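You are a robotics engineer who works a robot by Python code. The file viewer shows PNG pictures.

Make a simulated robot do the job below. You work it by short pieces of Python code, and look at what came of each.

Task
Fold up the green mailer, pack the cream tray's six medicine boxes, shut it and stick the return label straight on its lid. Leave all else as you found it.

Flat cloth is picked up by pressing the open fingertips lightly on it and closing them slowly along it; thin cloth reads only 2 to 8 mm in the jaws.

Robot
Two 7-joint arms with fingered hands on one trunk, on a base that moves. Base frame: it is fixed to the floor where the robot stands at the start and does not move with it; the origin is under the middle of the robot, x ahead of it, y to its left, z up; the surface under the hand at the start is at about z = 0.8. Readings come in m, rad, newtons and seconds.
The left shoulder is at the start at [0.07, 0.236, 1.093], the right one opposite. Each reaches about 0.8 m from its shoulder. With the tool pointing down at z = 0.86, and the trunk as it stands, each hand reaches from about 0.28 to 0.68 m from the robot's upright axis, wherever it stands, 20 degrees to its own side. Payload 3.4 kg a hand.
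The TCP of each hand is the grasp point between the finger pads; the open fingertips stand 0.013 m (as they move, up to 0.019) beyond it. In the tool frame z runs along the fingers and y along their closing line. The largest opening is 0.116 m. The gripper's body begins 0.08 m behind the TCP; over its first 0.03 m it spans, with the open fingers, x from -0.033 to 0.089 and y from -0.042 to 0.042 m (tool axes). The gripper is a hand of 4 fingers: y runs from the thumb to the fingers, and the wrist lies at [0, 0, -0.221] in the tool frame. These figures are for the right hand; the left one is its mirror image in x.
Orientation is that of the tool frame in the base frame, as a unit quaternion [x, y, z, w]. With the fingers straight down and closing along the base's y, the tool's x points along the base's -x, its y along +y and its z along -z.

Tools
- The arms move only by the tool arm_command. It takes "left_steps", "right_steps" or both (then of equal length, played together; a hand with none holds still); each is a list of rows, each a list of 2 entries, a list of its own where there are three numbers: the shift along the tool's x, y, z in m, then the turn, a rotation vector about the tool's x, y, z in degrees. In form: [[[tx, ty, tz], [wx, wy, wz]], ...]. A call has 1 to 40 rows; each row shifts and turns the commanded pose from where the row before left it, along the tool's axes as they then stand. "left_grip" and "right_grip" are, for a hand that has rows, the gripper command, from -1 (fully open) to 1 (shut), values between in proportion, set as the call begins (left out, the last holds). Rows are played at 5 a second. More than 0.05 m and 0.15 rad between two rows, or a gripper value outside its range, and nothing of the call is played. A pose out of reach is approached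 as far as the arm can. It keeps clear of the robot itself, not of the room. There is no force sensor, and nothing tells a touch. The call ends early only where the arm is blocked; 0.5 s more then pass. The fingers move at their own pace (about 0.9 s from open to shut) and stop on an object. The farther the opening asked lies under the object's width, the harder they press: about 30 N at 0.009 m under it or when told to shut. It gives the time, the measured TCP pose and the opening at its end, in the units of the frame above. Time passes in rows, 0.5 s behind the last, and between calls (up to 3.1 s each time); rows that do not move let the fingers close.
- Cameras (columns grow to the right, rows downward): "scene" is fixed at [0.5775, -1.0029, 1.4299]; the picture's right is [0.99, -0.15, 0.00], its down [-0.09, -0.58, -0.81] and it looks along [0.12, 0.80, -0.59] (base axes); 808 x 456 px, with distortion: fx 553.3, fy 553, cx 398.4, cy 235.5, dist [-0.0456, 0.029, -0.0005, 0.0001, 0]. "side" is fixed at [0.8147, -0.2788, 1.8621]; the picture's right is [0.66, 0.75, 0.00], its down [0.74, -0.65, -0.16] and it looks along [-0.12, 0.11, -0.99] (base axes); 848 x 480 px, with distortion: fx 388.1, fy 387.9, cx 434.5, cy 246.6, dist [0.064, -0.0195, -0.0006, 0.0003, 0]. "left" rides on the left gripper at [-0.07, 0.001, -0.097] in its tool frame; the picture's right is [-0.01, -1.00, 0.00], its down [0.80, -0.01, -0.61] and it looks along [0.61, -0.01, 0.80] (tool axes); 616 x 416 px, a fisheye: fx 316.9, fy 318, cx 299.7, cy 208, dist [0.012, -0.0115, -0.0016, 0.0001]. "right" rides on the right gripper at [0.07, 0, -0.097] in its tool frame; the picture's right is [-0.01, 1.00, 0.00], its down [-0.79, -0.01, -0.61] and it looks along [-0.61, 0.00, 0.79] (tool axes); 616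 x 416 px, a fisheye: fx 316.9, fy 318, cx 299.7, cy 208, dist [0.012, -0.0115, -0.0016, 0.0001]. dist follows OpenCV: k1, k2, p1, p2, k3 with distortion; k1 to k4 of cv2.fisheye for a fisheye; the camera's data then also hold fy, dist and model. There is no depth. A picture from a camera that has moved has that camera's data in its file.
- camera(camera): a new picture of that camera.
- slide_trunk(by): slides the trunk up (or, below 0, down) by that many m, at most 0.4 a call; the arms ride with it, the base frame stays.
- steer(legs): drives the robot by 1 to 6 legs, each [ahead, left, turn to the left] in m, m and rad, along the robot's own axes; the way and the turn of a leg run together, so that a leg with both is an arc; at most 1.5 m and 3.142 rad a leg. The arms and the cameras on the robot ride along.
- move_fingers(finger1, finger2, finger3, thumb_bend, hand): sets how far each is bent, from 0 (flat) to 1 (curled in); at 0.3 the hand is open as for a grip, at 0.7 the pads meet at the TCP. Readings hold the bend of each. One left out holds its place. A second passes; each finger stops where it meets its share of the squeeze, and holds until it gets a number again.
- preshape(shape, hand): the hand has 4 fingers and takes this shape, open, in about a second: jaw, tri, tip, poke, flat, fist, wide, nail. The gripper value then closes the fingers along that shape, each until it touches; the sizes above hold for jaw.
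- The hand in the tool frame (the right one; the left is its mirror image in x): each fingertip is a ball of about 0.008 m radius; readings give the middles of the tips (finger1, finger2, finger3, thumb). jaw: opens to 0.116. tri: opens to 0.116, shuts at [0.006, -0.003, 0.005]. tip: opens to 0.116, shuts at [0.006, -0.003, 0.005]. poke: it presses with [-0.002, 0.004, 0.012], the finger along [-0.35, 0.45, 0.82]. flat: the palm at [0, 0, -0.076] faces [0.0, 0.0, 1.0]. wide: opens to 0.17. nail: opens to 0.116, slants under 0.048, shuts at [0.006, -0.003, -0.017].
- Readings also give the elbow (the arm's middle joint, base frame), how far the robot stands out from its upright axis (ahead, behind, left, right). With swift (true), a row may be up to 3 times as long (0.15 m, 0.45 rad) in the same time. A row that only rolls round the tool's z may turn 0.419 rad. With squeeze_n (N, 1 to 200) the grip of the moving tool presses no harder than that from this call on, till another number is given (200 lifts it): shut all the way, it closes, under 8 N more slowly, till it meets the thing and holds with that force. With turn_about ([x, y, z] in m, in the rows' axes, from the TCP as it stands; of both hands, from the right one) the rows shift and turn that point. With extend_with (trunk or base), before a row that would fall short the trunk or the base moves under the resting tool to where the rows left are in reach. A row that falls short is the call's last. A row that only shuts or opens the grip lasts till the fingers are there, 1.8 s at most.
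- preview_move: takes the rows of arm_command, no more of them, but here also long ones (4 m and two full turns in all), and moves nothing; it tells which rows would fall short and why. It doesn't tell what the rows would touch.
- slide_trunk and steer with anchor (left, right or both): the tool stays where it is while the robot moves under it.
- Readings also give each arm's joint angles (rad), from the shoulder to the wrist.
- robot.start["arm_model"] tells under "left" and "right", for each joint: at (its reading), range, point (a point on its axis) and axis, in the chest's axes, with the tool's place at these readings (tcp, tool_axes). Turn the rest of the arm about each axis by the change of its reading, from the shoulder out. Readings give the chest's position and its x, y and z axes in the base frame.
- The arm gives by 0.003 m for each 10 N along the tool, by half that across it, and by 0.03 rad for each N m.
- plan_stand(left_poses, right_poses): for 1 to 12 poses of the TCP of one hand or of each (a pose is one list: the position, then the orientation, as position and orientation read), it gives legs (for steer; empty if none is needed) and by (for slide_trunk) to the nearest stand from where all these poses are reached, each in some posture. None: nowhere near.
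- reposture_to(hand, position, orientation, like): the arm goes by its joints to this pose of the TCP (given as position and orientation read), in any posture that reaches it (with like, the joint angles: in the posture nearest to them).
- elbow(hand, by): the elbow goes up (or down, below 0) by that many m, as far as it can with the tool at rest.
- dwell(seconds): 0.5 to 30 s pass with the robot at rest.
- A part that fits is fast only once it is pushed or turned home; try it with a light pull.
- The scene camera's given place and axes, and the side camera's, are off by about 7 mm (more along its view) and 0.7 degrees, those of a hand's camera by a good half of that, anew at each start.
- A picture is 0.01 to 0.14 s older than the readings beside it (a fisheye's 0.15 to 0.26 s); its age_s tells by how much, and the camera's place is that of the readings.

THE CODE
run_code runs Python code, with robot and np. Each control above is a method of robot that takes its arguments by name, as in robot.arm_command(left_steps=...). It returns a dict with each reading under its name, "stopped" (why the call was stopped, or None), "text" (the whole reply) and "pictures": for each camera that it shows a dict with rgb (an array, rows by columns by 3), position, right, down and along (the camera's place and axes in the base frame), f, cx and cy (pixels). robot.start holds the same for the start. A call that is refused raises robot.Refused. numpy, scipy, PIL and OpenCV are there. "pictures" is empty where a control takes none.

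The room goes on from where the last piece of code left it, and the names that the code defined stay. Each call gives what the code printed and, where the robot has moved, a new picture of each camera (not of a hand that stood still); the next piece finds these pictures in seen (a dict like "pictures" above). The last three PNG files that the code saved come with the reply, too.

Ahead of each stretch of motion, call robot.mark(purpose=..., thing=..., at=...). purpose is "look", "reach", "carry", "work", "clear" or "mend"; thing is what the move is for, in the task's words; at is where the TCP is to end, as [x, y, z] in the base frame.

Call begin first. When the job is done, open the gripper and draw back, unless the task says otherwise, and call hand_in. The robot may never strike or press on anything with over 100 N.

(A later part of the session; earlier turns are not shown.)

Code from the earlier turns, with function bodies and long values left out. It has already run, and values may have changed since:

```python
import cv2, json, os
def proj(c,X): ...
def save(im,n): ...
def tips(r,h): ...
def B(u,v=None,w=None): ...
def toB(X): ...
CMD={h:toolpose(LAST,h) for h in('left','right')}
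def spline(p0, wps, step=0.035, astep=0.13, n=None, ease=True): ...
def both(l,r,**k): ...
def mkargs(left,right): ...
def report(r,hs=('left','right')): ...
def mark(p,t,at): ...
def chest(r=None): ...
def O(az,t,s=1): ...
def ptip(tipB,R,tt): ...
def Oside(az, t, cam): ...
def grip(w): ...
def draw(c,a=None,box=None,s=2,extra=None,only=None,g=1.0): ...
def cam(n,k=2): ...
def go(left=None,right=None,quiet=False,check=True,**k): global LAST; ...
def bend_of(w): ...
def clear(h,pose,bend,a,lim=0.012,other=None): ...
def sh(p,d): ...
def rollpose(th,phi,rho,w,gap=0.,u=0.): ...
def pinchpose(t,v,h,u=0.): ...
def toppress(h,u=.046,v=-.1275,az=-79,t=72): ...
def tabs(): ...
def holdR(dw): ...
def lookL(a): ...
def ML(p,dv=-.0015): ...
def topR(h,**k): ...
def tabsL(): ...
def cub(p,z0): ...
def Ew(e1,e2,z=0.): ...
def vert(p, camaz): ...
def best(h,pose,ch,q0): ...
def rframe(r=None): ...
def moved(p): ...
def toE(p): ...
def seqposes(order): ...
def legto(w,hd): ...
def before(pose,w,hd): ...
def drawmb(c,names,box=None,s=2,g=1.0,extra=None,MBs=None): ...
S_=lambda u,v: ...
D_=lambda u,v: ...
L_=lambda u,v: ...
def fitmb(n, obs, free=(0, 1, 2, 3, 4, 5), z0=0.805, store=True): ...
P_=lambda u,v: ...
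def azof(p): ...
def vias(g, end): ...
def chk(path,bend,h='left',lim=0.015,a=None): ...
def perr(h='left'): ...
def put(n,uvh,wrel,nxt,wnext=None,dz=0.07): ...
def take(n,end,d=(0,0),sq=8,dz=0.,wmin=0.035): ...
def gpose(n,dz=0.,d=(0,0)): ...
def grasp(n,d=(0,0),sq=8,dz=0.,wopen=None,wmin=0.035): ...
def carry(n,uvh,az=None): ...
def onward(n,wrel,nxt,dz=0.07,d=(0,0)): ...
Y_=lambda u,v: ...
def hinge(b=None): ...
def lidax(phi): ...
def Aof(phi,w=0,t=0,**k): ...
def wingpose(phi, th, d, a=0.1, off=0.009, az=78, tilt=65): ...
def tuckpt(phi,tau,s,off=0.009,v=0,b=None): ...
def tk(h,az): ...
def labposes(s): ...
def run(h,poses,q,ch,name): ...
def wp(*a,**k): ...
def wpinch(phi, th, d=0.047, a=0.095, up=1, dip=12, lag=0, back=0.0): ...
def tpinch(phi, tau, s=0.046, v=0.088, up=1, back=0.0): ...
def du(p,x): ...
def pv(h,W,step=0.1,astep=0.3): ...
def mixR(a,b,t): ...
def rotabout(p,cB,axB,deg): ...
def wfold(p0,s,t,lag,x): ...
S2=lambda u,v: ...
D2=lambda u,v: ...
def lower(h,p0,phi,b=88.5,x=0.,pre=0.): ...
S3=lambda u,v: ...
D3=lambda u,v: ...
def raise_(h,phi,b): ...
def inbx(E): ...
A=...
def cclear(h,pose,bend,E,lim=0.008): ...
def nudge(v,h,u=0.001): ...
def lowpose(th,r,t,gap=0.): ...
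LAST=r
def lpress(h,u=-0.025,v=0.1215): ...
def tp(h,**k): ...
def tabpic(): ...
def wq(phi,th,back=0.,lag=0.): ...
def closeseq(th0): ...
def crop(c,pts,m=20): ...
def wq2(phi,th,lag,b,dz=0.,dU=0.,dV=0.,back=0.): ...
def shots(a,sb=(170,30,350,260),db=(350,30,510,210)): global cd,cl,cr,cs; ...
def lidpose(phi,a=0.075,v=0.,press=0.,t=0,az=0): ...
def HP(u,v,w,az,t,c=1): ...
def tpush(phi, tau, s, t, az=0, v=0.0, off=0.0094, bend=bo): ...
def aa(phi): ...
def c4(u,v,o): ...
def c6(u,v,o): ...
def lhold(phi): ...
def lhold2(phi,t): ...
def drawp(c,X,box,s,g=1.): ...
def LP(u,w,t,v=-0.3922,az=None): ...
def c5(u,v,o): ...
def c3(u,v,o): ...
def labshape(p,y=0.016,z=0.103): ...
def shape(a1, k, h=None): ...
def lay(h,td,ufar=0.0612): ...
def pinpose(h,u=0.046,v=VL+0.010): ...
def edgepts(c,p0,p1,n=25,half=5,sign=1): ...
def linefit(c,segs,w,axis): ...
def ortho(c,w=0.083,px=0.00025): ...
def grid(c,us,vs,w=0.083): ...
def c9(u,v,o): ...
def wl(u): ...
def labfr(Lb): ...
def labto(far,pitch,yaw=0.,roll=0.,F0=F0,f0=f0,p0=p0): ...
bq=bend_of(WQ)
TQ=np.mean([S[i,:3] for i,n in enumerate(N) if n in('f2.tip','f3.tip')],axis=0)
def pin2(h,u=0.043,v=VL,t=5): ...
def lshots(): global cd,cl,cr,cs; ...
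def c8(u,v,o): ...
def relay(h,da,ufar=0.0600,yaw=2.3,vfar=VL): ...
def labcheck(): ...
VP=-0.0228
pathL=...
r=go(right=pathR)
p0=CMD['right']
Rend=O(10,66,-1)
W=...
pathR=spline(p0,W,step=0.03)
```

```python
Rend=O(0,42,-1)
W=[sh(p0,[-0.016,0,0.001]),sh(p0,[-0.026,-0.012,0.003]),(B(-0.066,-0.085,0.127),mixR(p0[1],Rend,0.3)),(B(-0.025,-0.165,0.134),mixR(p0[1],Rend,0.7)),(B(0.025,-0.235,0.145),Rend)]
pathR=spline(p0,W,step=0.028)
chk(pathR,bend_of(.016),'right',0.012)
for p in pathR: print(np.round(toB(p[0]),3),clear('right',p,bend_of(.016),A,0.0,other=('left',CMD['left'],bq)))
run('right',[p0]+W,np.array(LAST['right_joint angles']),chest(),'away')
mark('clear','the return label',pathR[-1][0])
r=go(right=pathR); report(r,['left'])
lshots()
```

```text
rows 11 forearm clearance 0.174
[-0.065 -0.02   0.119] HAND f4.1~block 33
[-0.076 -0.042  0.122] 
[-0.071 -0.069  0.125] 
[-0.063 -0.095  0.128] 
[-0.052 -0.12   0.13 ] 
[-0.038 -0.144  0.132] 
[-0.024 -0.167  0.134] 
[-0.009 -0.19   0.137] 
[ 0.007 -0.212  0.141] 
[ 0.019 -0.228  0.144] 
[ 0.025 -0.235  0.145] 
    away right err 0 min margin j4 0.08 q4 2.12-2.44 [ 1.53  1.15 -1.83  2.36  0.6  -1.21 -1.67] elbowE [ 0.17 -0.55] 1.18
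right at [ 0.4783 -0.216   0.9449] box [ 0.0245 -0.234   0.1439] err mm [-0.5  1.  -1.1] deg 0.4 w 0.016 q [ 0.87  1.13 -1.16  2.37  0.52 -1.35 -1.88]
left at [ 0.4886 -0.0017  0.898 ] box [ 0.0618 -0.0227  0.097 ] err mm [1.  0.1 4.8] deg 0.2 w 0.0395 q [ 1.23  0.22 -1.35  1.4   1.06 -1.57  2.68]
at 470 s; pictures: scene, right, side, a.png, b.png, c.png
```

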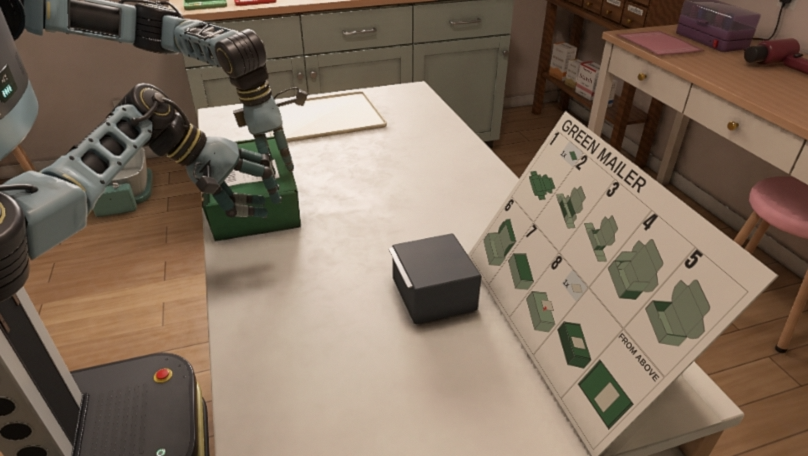

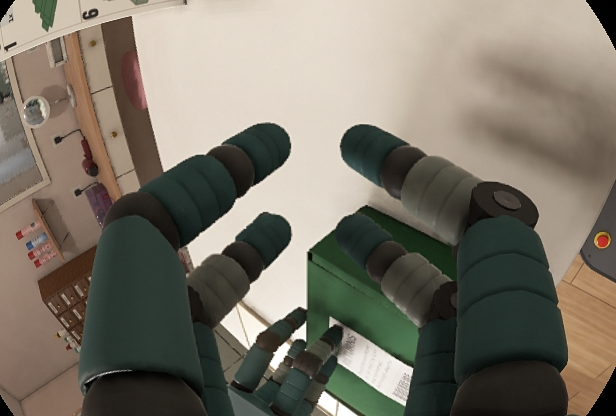

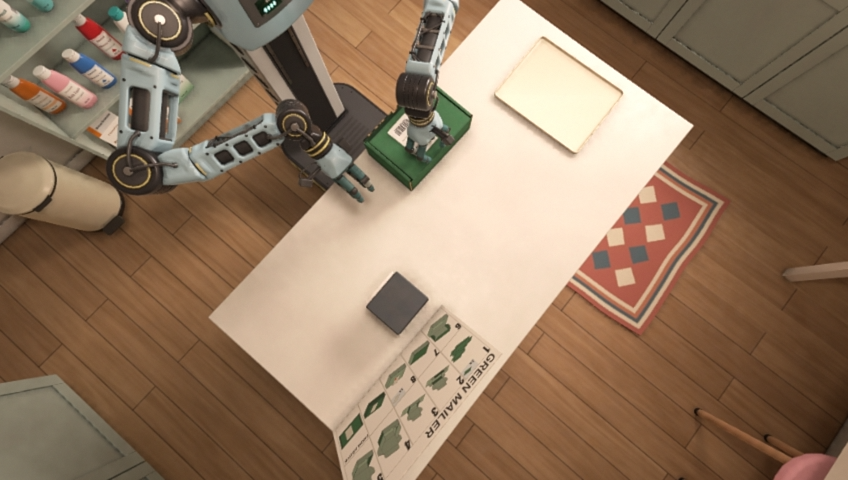

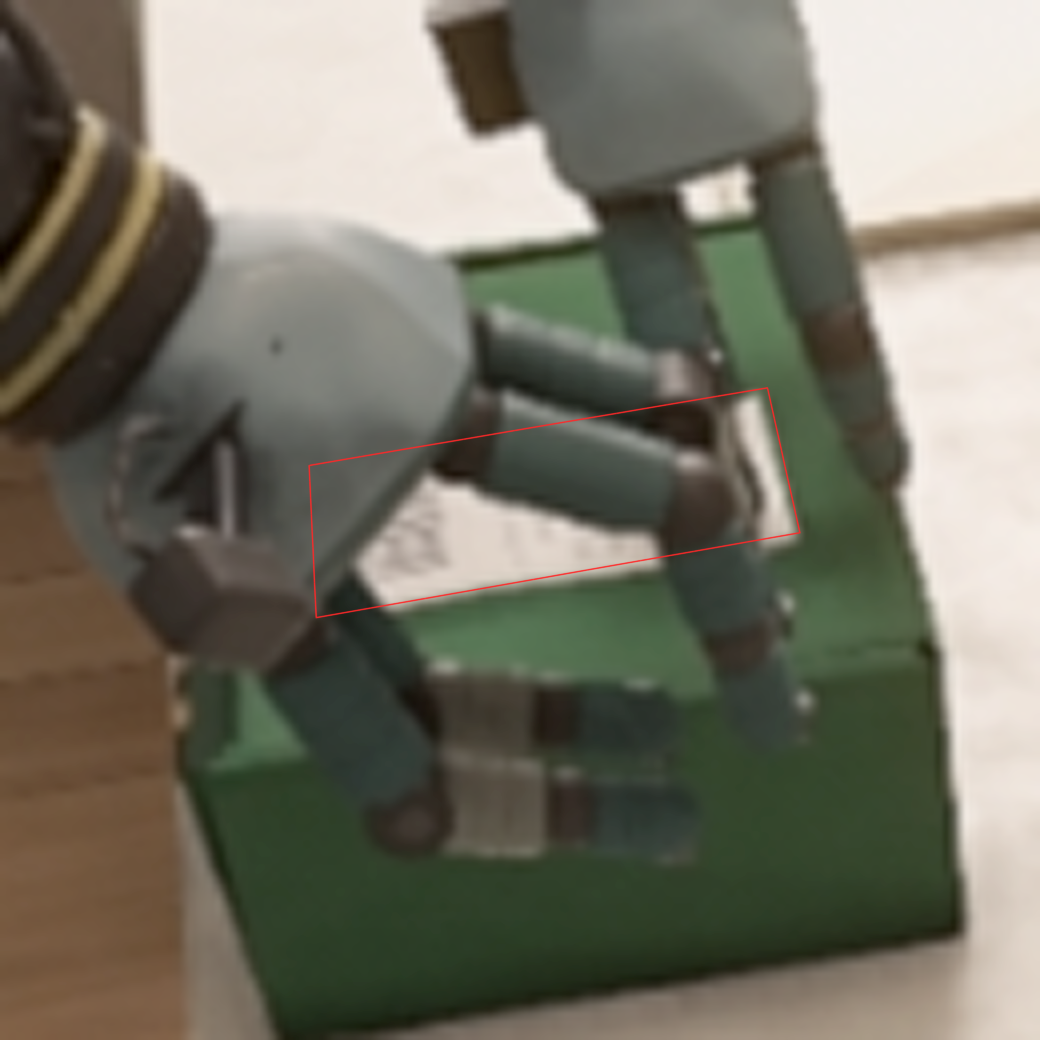

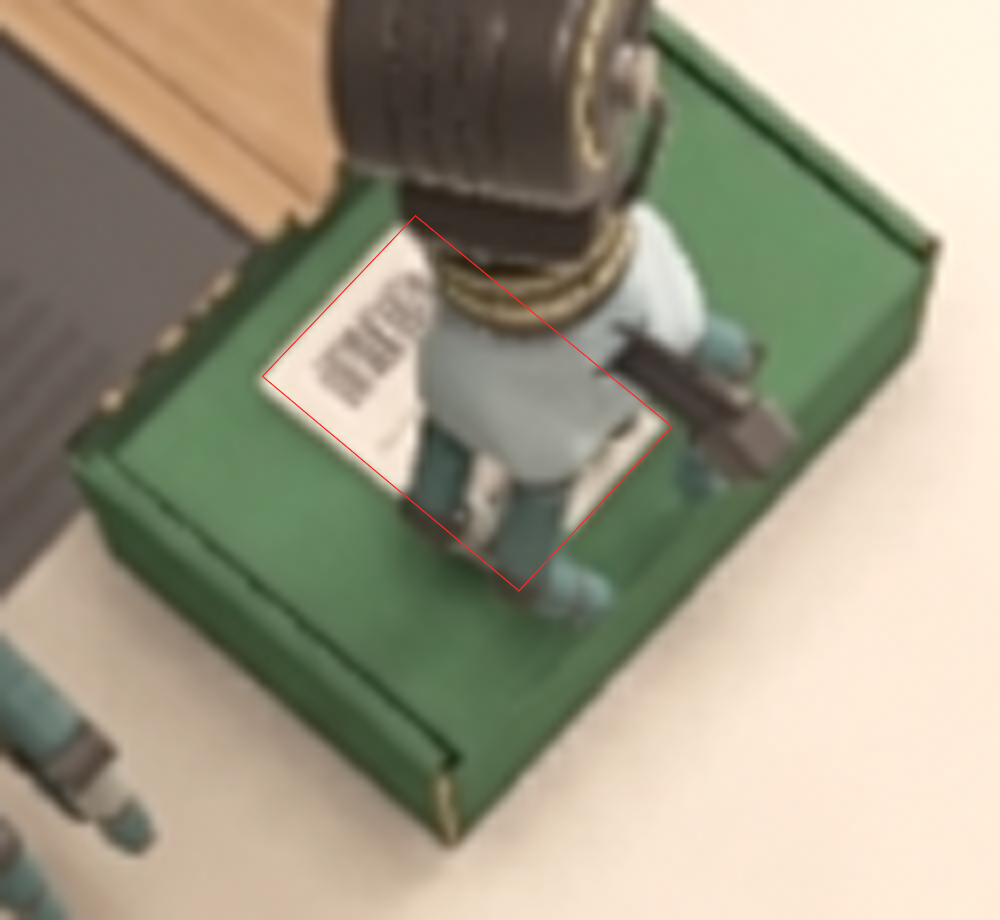

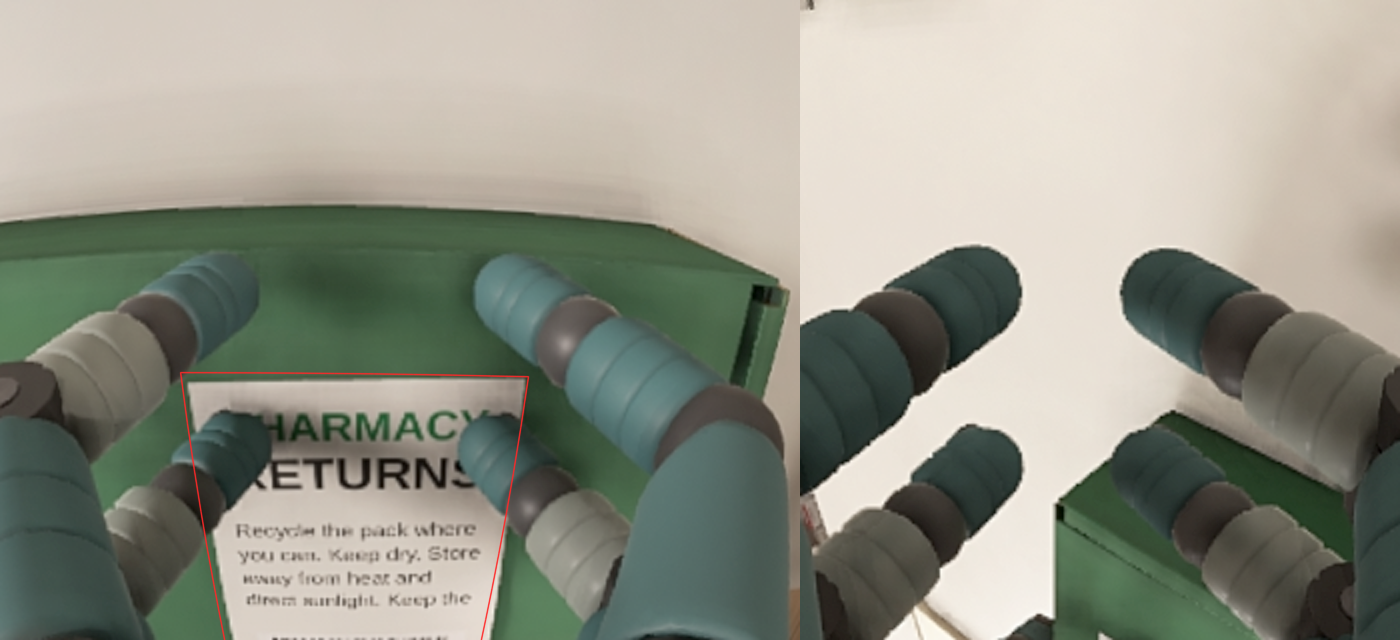

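```python
VP=-0.0225
pathL=[pin2(0.002,u=0.043,v=VP,t=10),pin2(0.010,u=0.036,v=VP,t=9),pin2(0.014,u=0.012,v=VP,t=6.5),pin2(0.013,u=-0.017,v=VP,t=4),pin2(0.009,u=-0.034,v=VP,t=2.8),pin2(0.003,u=-0.038,v=VP,t=2.6),pin2(-0.0015,u=-0.038,v=VP,t=2.6),pin2(-0.0045,u=-0.038,v=VP,t=2.6),pin2(-0.006,u=-0.038,v=VP,t=2.6),pin2(-0.006,u=-0.038,v=VP,t=2.6)]
mark('work','the return label',pathL[-1][0])
r=go(left=pathL)
print(np.round(toB(tips(r,'left')),4),r['left_fingertips'])
lshots()
```

```text
left at [ 0.4096 -0.0131  0.8921] box [-0.018  -0.024   0.0911] err mm [ 1.3 -1.5  4.7] deg 0.1 w 0.0399 q [ 1.16  0.3  -1.35  1.65  1.14 -1.68  2.83]
[[ 0.0012  0.004   0.0867]
 [-0.0372  0.0047  0.086 ]
 [-0.0362 -0.0526  0.0863]
 [ 0.0018 -0.0523  0.0866]] [[-0.019, 0.028, 0.0053], [0.0194, 0.0288, 0.0042], [0.0185, -0.0285, 0.004], [-0.0195, -0.0283, 0.0054]]
at 472 s; pictures: scene, left, side, a.png, b.png, c.png
```

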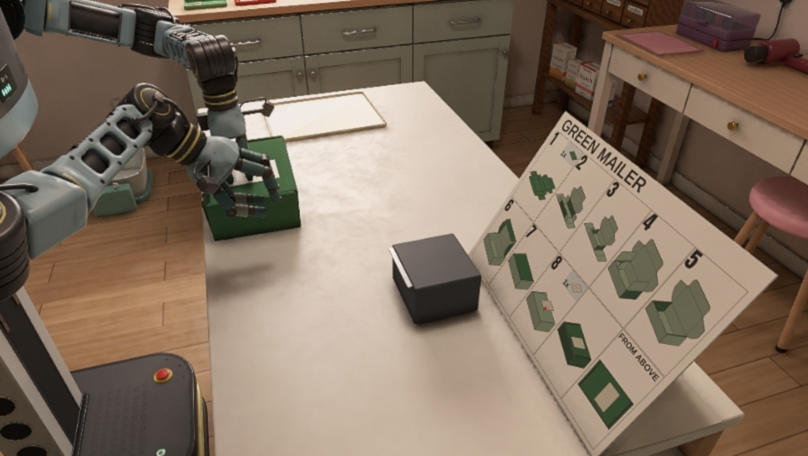

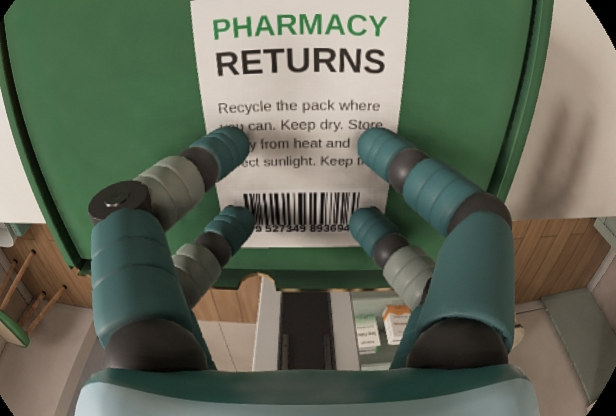

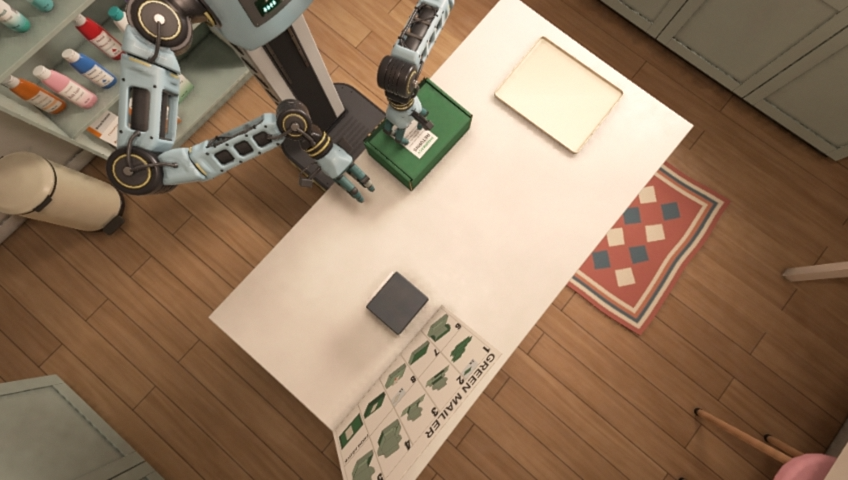

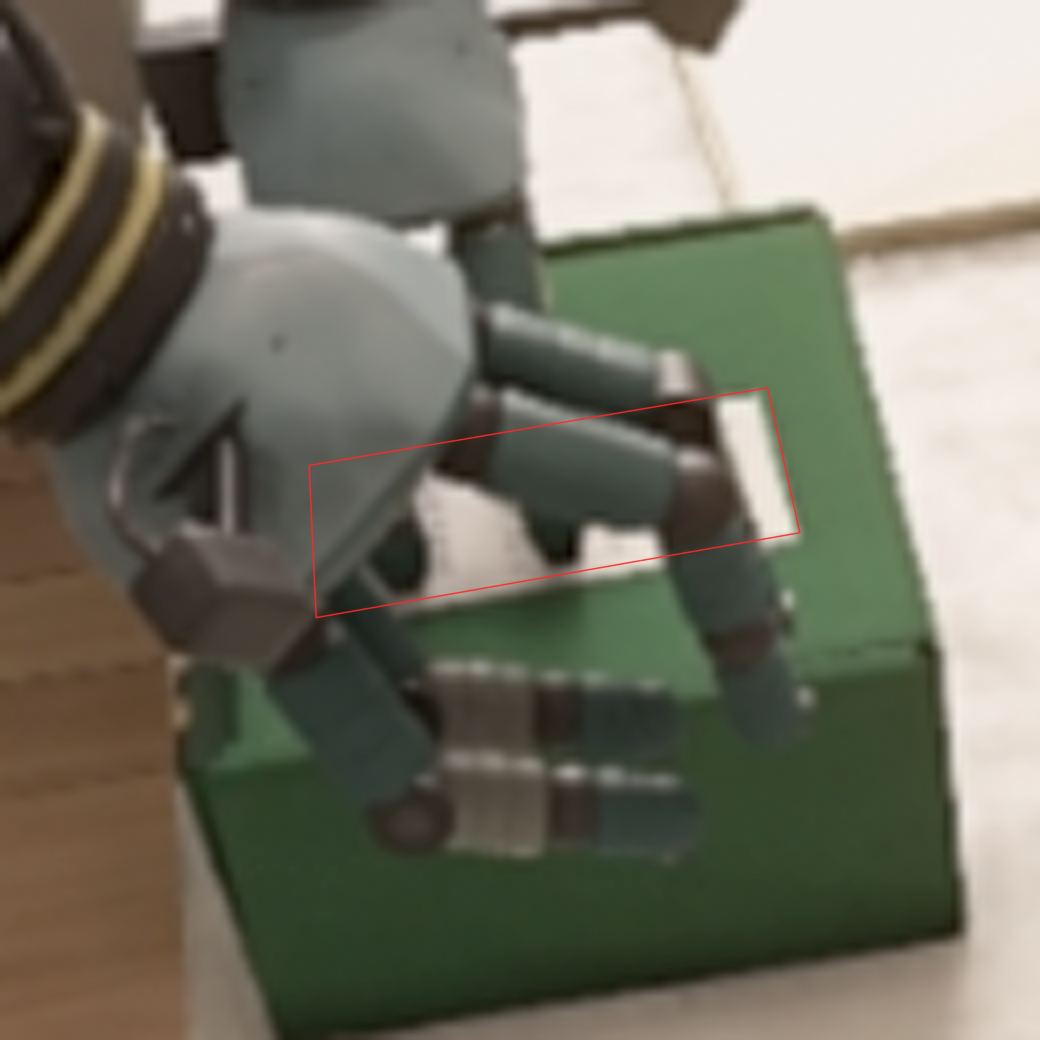

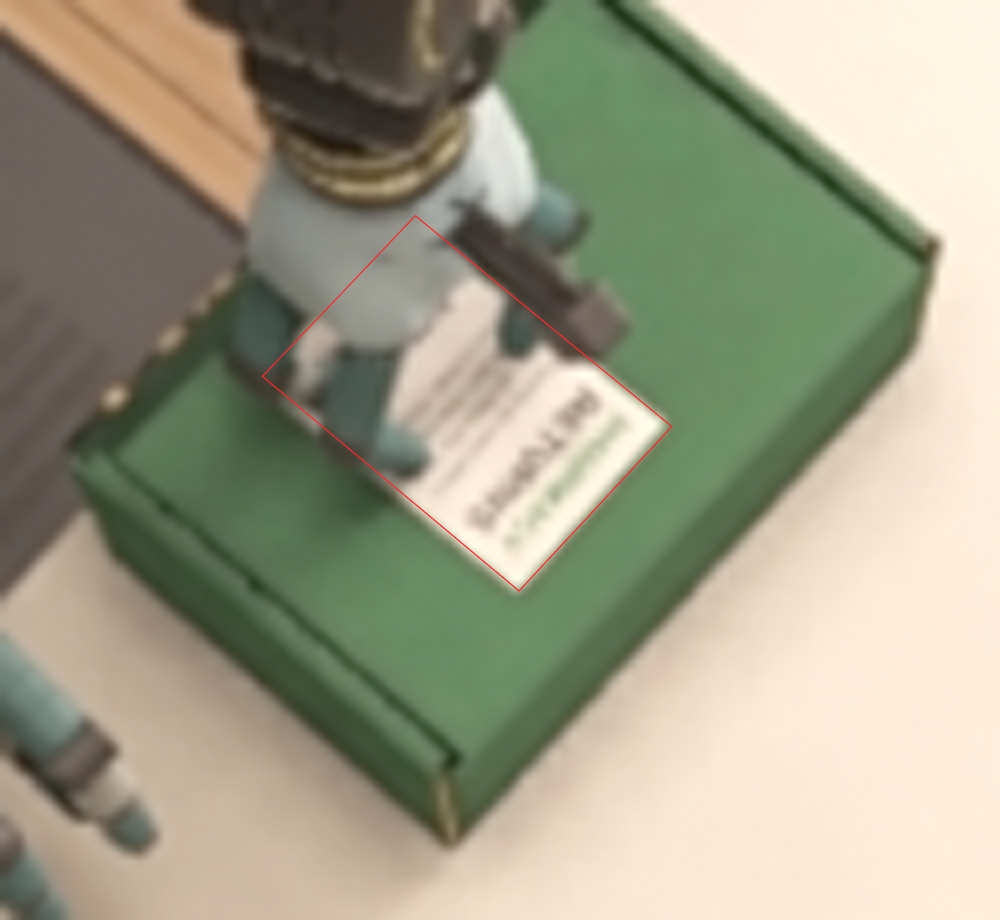

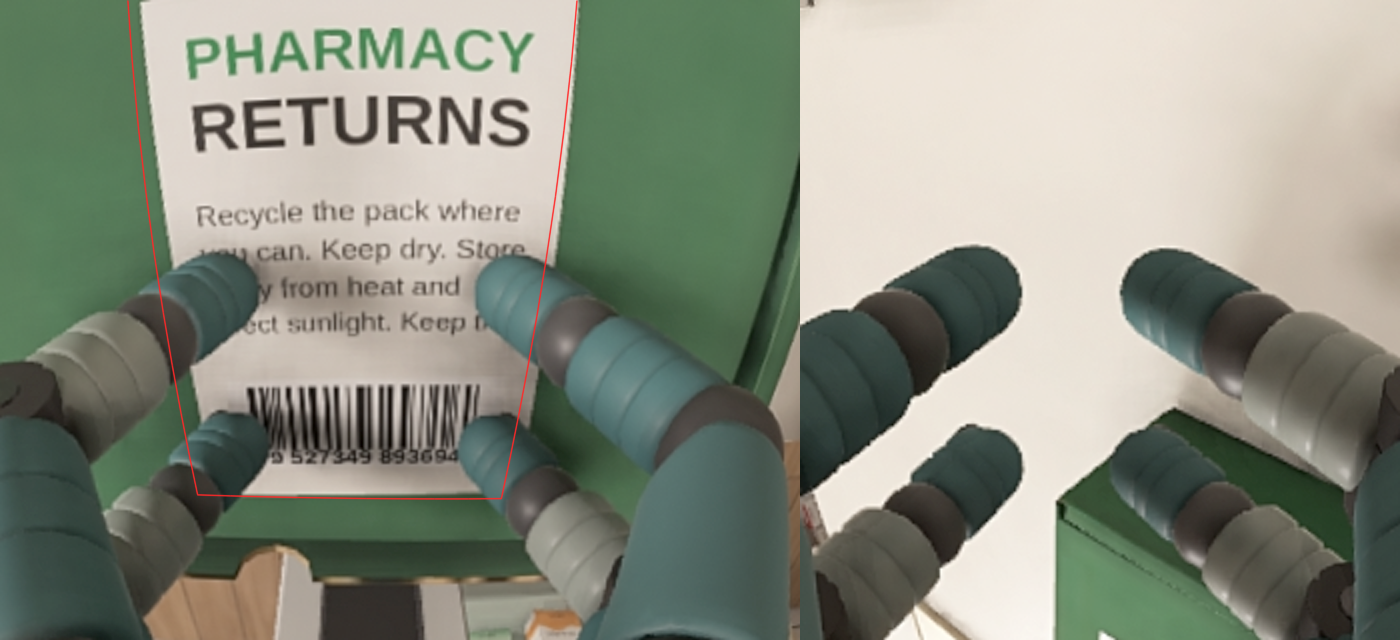

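```python
def pr4(h,uc,t,v=VP):   # middle of the four tips at uc
    return ptip([uc,v,wl(uc)+0.008+h],Oside(0,t,-1),[0,0,TQ[2]])
print(np.round(toB(pr4(-0.0056,-0.019,2.6)[0]),4),np.round(toB(CMD['left'][0]),4))
pathL=[pr4(-0.0058,-0.019,0.8),pr4(-0.006,-0.019,-0.8),pr4(-0.006,-0.019,-0.8),pr4(0.001,-0.019,0.5),pr4(0.007,-0.019,2)]
mark('work','the return label',pathL[2][0])
r=go(left=pathL)
pathL=[pr4(0.008,-0.019,3),pr4(0.006,-0.019,3.5),pr4(0.001,-0.019,3.5),pr4(-0.003,-0.019,3.5),pr4(-0.0052,-0.019,3.5),pr4(-0.0055,-0.019,1.5),pr4(-0.0055,-0.019,-0.5),pr4(-0.0055,-0.019,-0.5)]
mark('work','the return label',pathL[-1][0])
r=go(left=pathL,left_grip=grip(0.004))
print(np.round(toB(tips(r,'left')),4),r['left_fingertips'])
pathL=[pr4(0.002,-0.019,-0.5),pr4(0.008,-0.009,-0.7),pr4(0.008,0.011,-1),pr4(0.003,0.020,-1.2),pr4(-0.002,0.0205,-1.2),pr4(-0.0045,0.0205,-1.2),pr4(-0.0045,0.0205,-1.2)]
mark('work','the return label',pathL[-1][0])
r=go(left=pathL)
print(np.round(toB(tips(r,'left')),4),r['left_fingertips'])
lshots()
```

```text
[-0.0192 -0.0225  0.0865] [-0.0192 -0.0225  0.0864]
left at [ 0.4102 -0.0124  0.8992] box [-0.0173 -0.0234  0.0982] err mm [ 1.9 -0.9 -0.9] deg 0.6 w 0.0404 q [ 1.19  0.3  -1.35  1.65  1.18 -1.69  2.83]
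left at [ 0.4105 -0.0124  0.8913] box [-0.017  -0.0235  0.0903] err mm [ 2.  -1.   3.6] deg 0.7 w 0.0035 q [ 1.18  0.29 -1.34  1.61  1.19 -1.68  2.81]
[[ 0.0023 -0.0163  0.0865]
 [-0.0359 -0.0136  0.0848]
 [-0.0362 -0.0325  0.0852]
 [ 0.0018 -0.0308  0.0866]] [[-0.0193, 0.007, 0.0038], [0.0189, 0.01, 0.0054], [0.0193, -0.0089, 0.0051], [-0.0187, -0.0075, 0.0038]]
left at [ 0.449  -0.0082  0.8937] box [ 0.0217 -0.0242  0.0927] err mm [ 1.1 -1.7  3.7] deg 0.5 w 0.0041 q [ 1.2   0.22 -1.32  1.4   1.2  -1.67  2.67]
[[ 0.0416 -0.0142  0.0876]
 [ 0.0027 -0.0143  0.0875]
 [ 0.0024 -0.0332  0.0879]
 [ 0.0399 -0.0342  0.0878]] [[-0.02, 0.0099, 0.0048], [0.0189, 0.01, 0.0054], [0.0193, -0.0089, 0.0051], [-0.0182, -0.0101, 0.0047]]
at 479 s; pictures: scene, left, side, a.png, b.png, c.png
```

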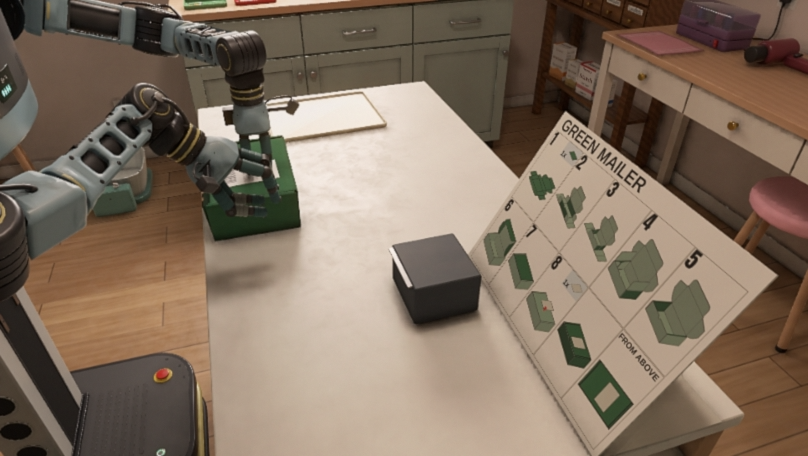

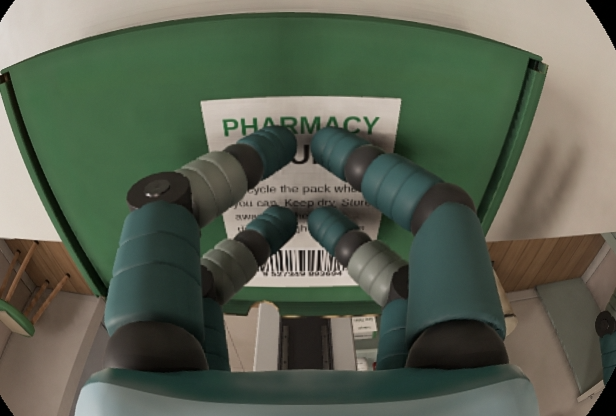

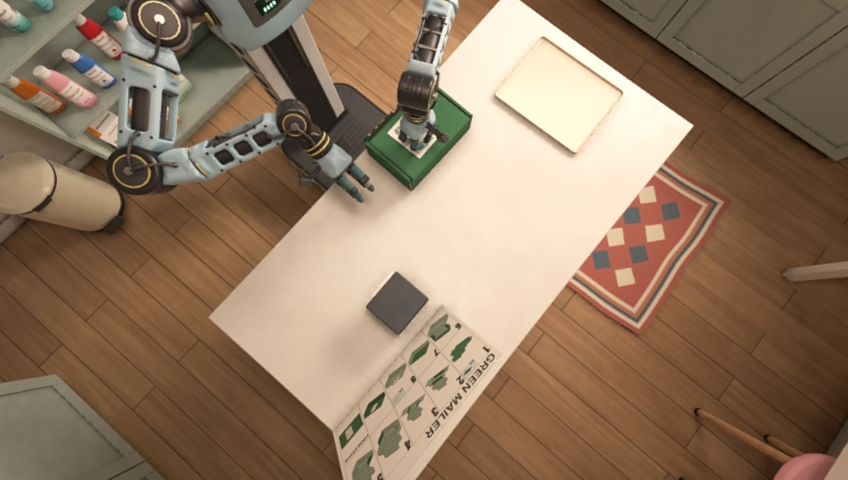

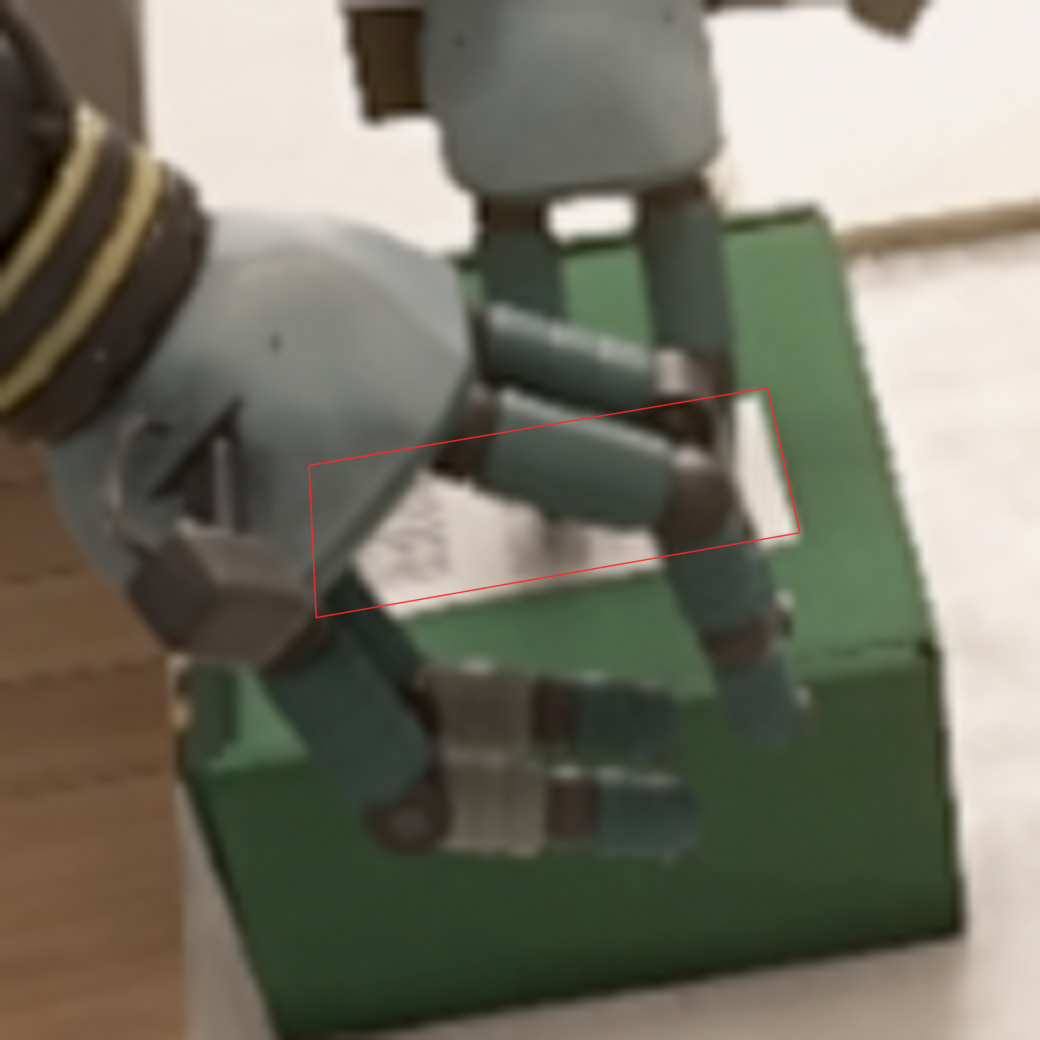

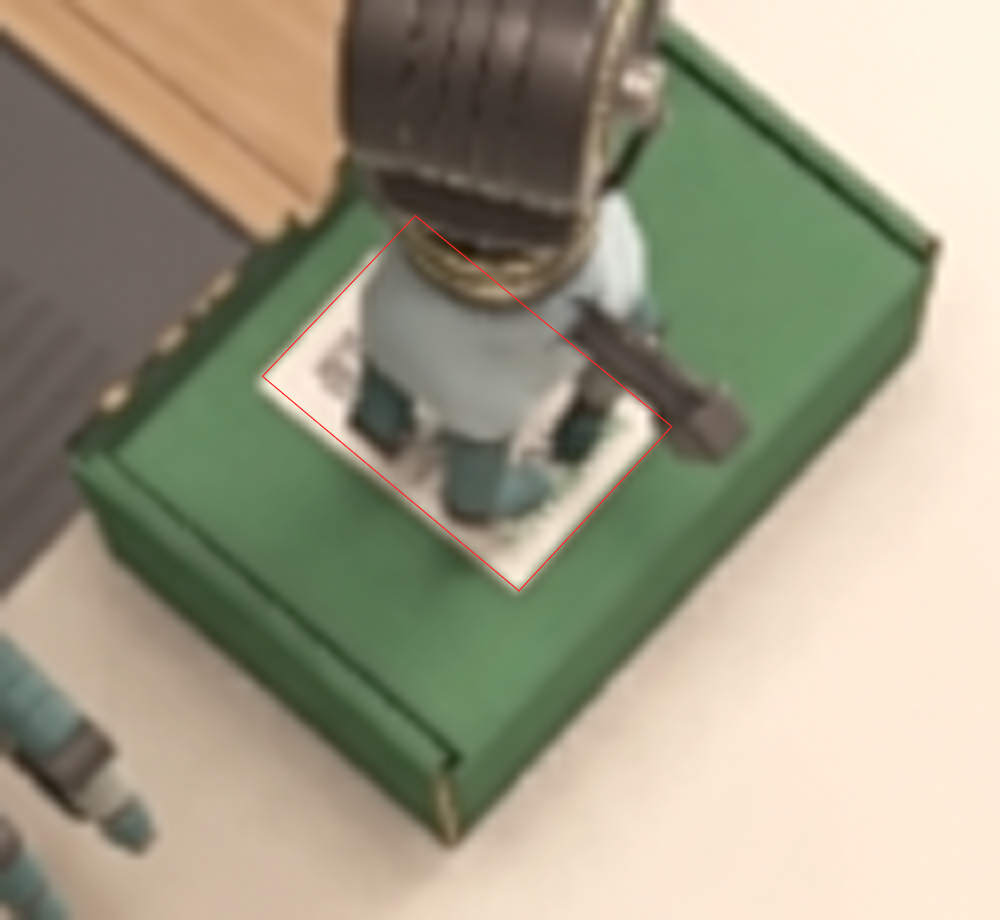

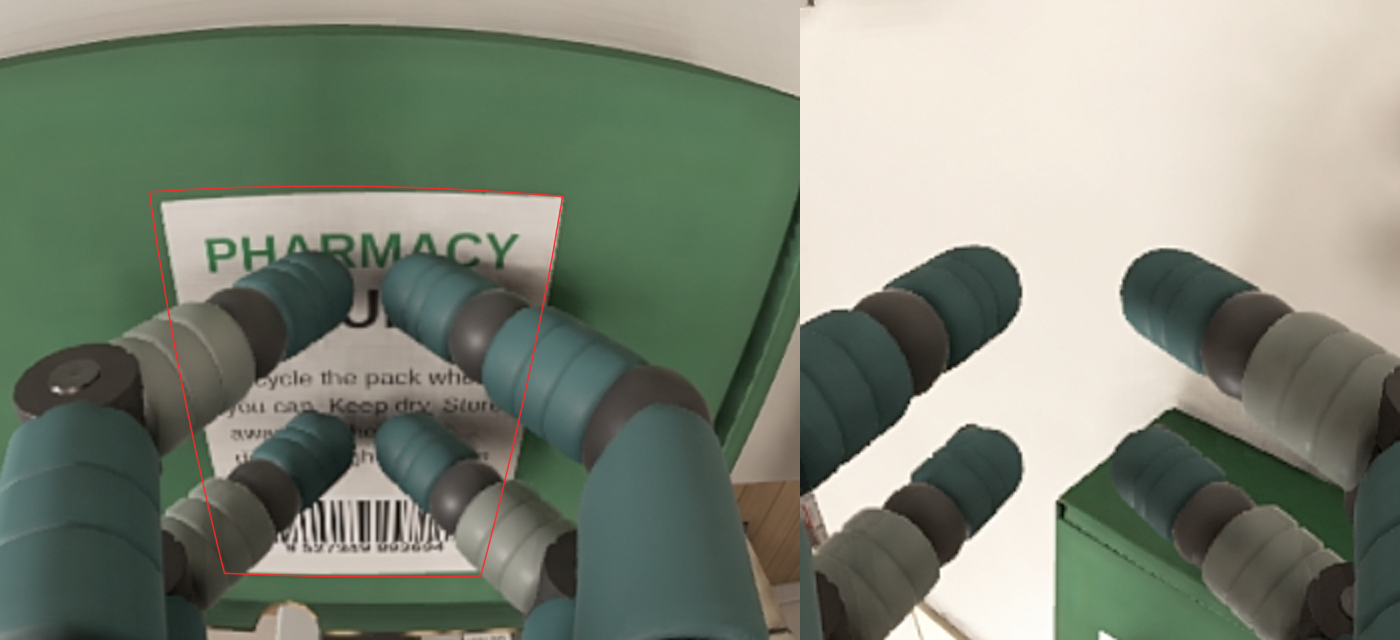

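```python
l0=CMD['left']; pathL=[sh(l0,[0,0,0.008]),sh(l0,[0,0.001,0.022]),sh(l0,[0,0.006,0.04])]
endL=(B(0.02,0.16,0.225),Oside(0,0,-1)); endR=(B(0.06,-0.31,0.21),CMD['right'][1])
mark('clear','the green mailer',endL[0])
r=go(left=pathL,quiet=True)
pl,prr=both([(B(0.02,0.04,0.185),mixR(l0[1],endL[1],0.5)),endL],[endR])
chk(pl,0.3,'left',0.02); chk(prr,0.3,'right',0.02)
r=go(left=pl,right=prr,left_grip=-1,right_grip=-1,squeeze_n=200)
cs,cd,cl,cr=[cam(n,4) for n in('scene','side','left','right')]
save(draw(cs,None,(185,125,315,250),8,g=.8),'a.png'); save(grid(cd,[],[],0.081),'b.png'); save(grid(cl,[],[],0.081),'c.png')
```

```text
rows 8 forearm clearance 0.222
rows 8 forearm clearance 0.219
left at [0.4261 0.1753 1.0257] box [0.0222 0.1608 0.2247] err mm [ 2.2  0.8 -0.3] deg 0.3 w 0.1156 q [ 1.44  0.77 -1.22  1.72  1.51 -1.84  2.48]
right at [ 0.5239 -0.2854  1.0092] box [ 0.061  -0.3086  0.2082] err mm [ 1.   1.4 -1.8] deg 0.4 w 0.1159 q [ 0.99  1.34 -1.    2.28  0.87 -1.21 -2.13]
at 483 s; pictures: scene, right, left, side, a.png, b.png, c.png
```

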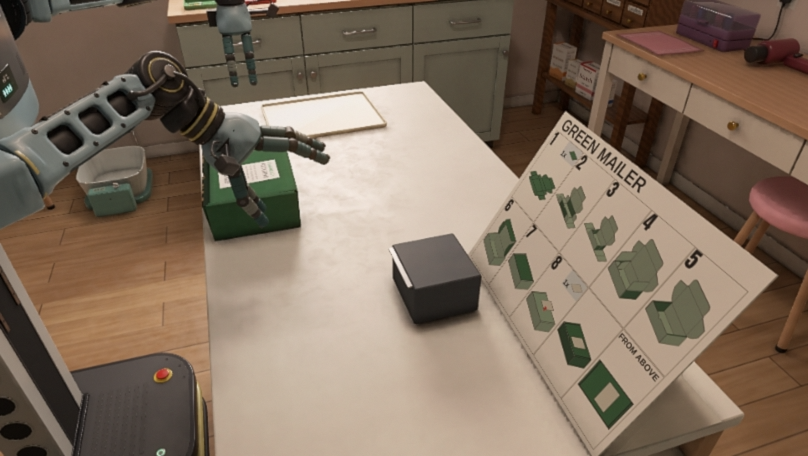

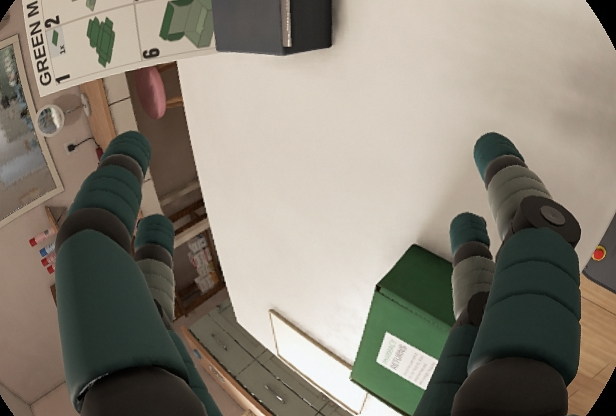

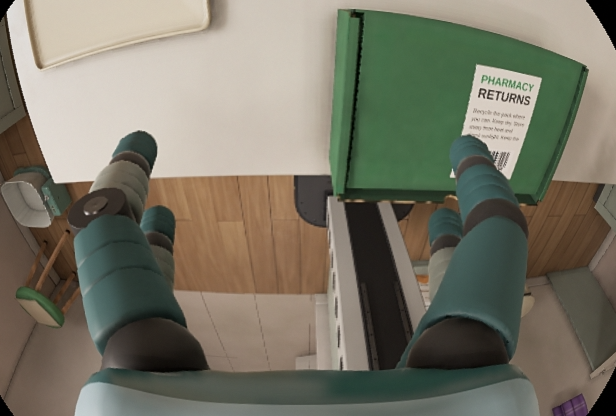

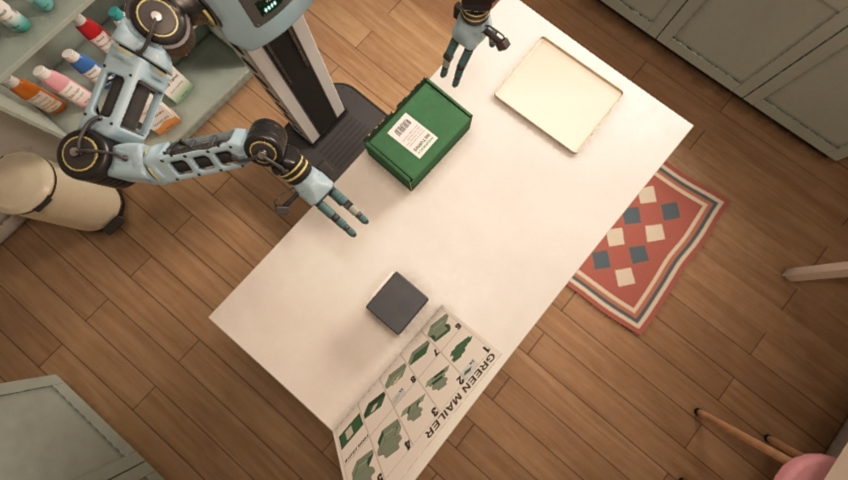

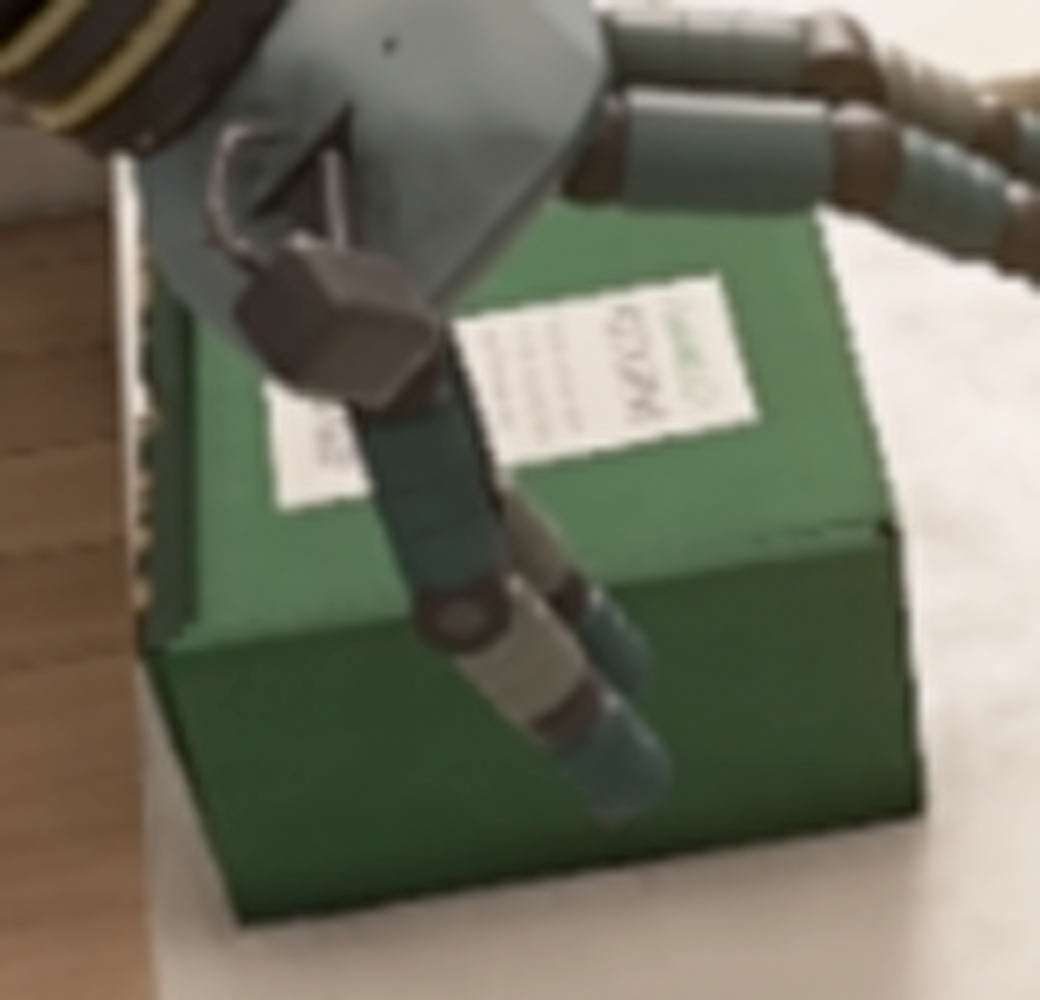

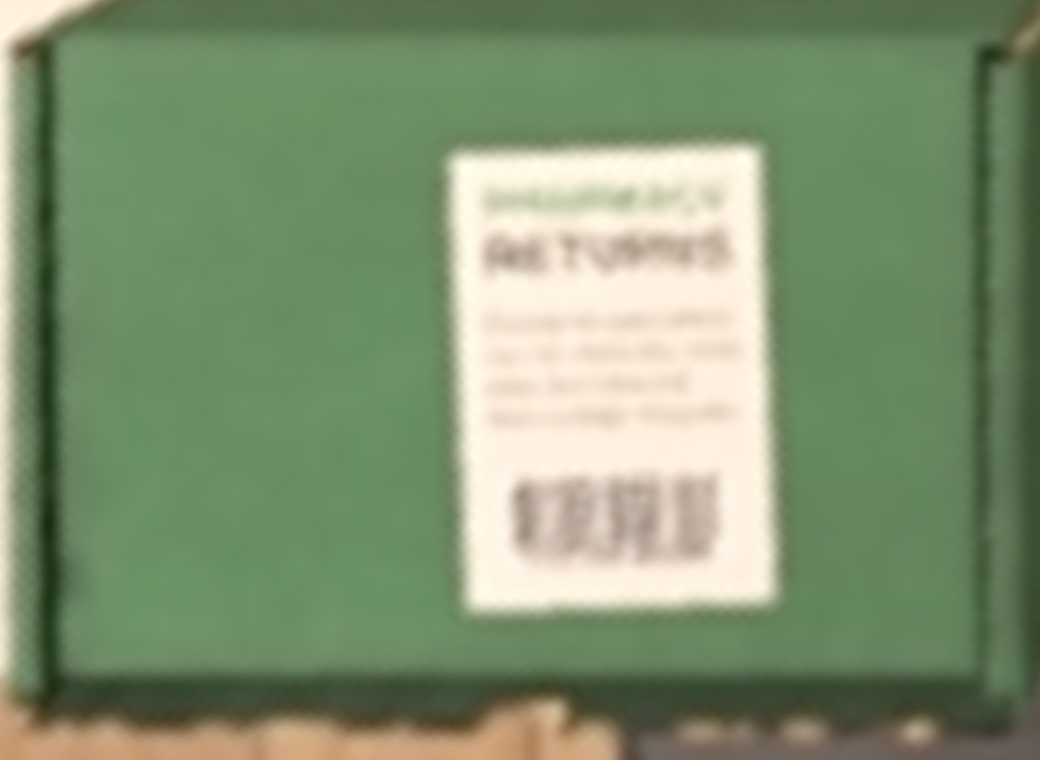

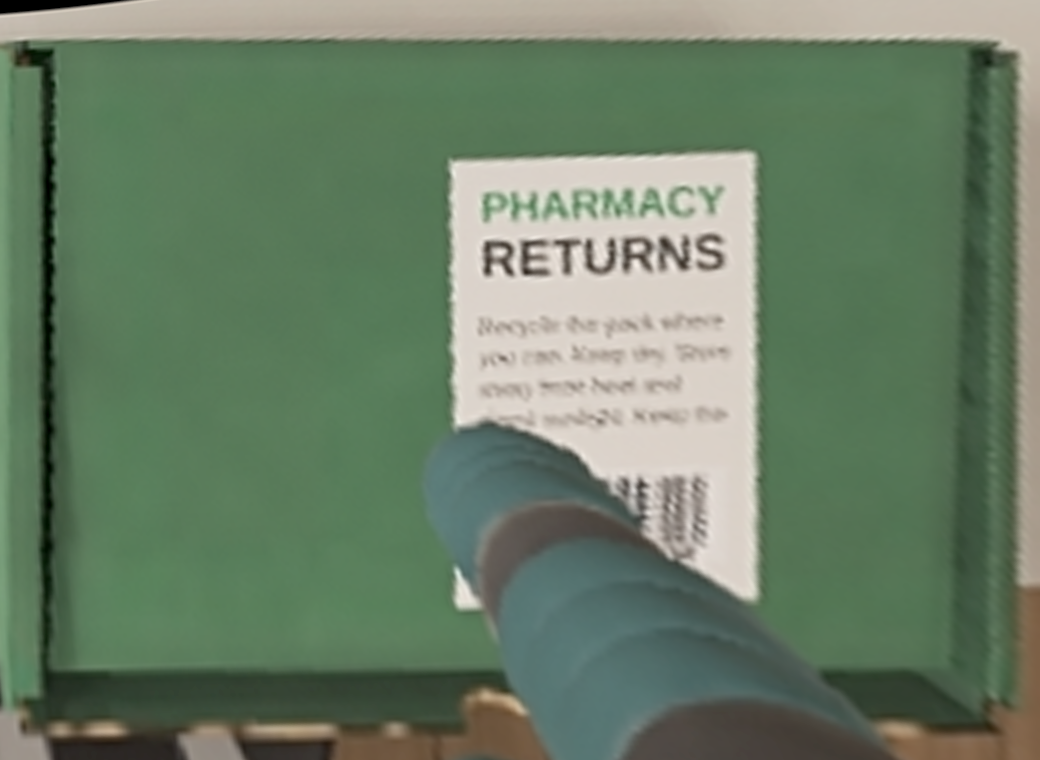

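```python
def opt(c,u,v,w=0.081): return proj(c,B(u,v,w))
for nm,c in(('overhead',cd),('left',cl)):
    print(nm,'far',linefit(c,[(opt(c,0.0575,0.012),opt(c,0.0585,-0.055))],0.082,'v'),'right side',linefit(c,[(opt(c,0.05,-0.0605),opt(c,-0.045,-0.062))],0.080,'u'),'left side',linefit(c,[(opt(c,0.05,0.0175),opt(c,-0.005,0.016))],0.080,'u'))
print('hinge (left cam)',linefit(cl,[(opt(cl,0.0845,0.10),opt(cl,0.0845,-0.10))],0.082,'v'))
a=Aof(-1.8,91,92,B=88.5); on=('lid','oR','oL','F','iL','iR')
save(np.hstack([draw(cs,a,(185,125,315,250),6,g=.8,only=on),cv2.resize(draw(cl,a,(310,0,600,220),4,g=.8,only=on),(989,750))]),'a.png')
s0=robot.start['pictures']
save(np.vstack([s0['side']['rgb'],cd['rgb']]),'b.png')
save(np.vstack([s0['scene']['rgb'],cs['rgb']]),'c.png')
```

```text
overhead far (1.56, 0.0581, 0.1) right side (2.25, -0.0615, 0.11) left side (2.43, 0.0171, 0.14)
left far (1.61, 0.0562, 0.11) right side (0.31, -0.0597, 0.11) left side (0.79, 0.0165, 0.23)
hinge (left cam) (0.01, 0.0846, 0.85)
at 483 s; pictures: a.png, b.png, c.png
```

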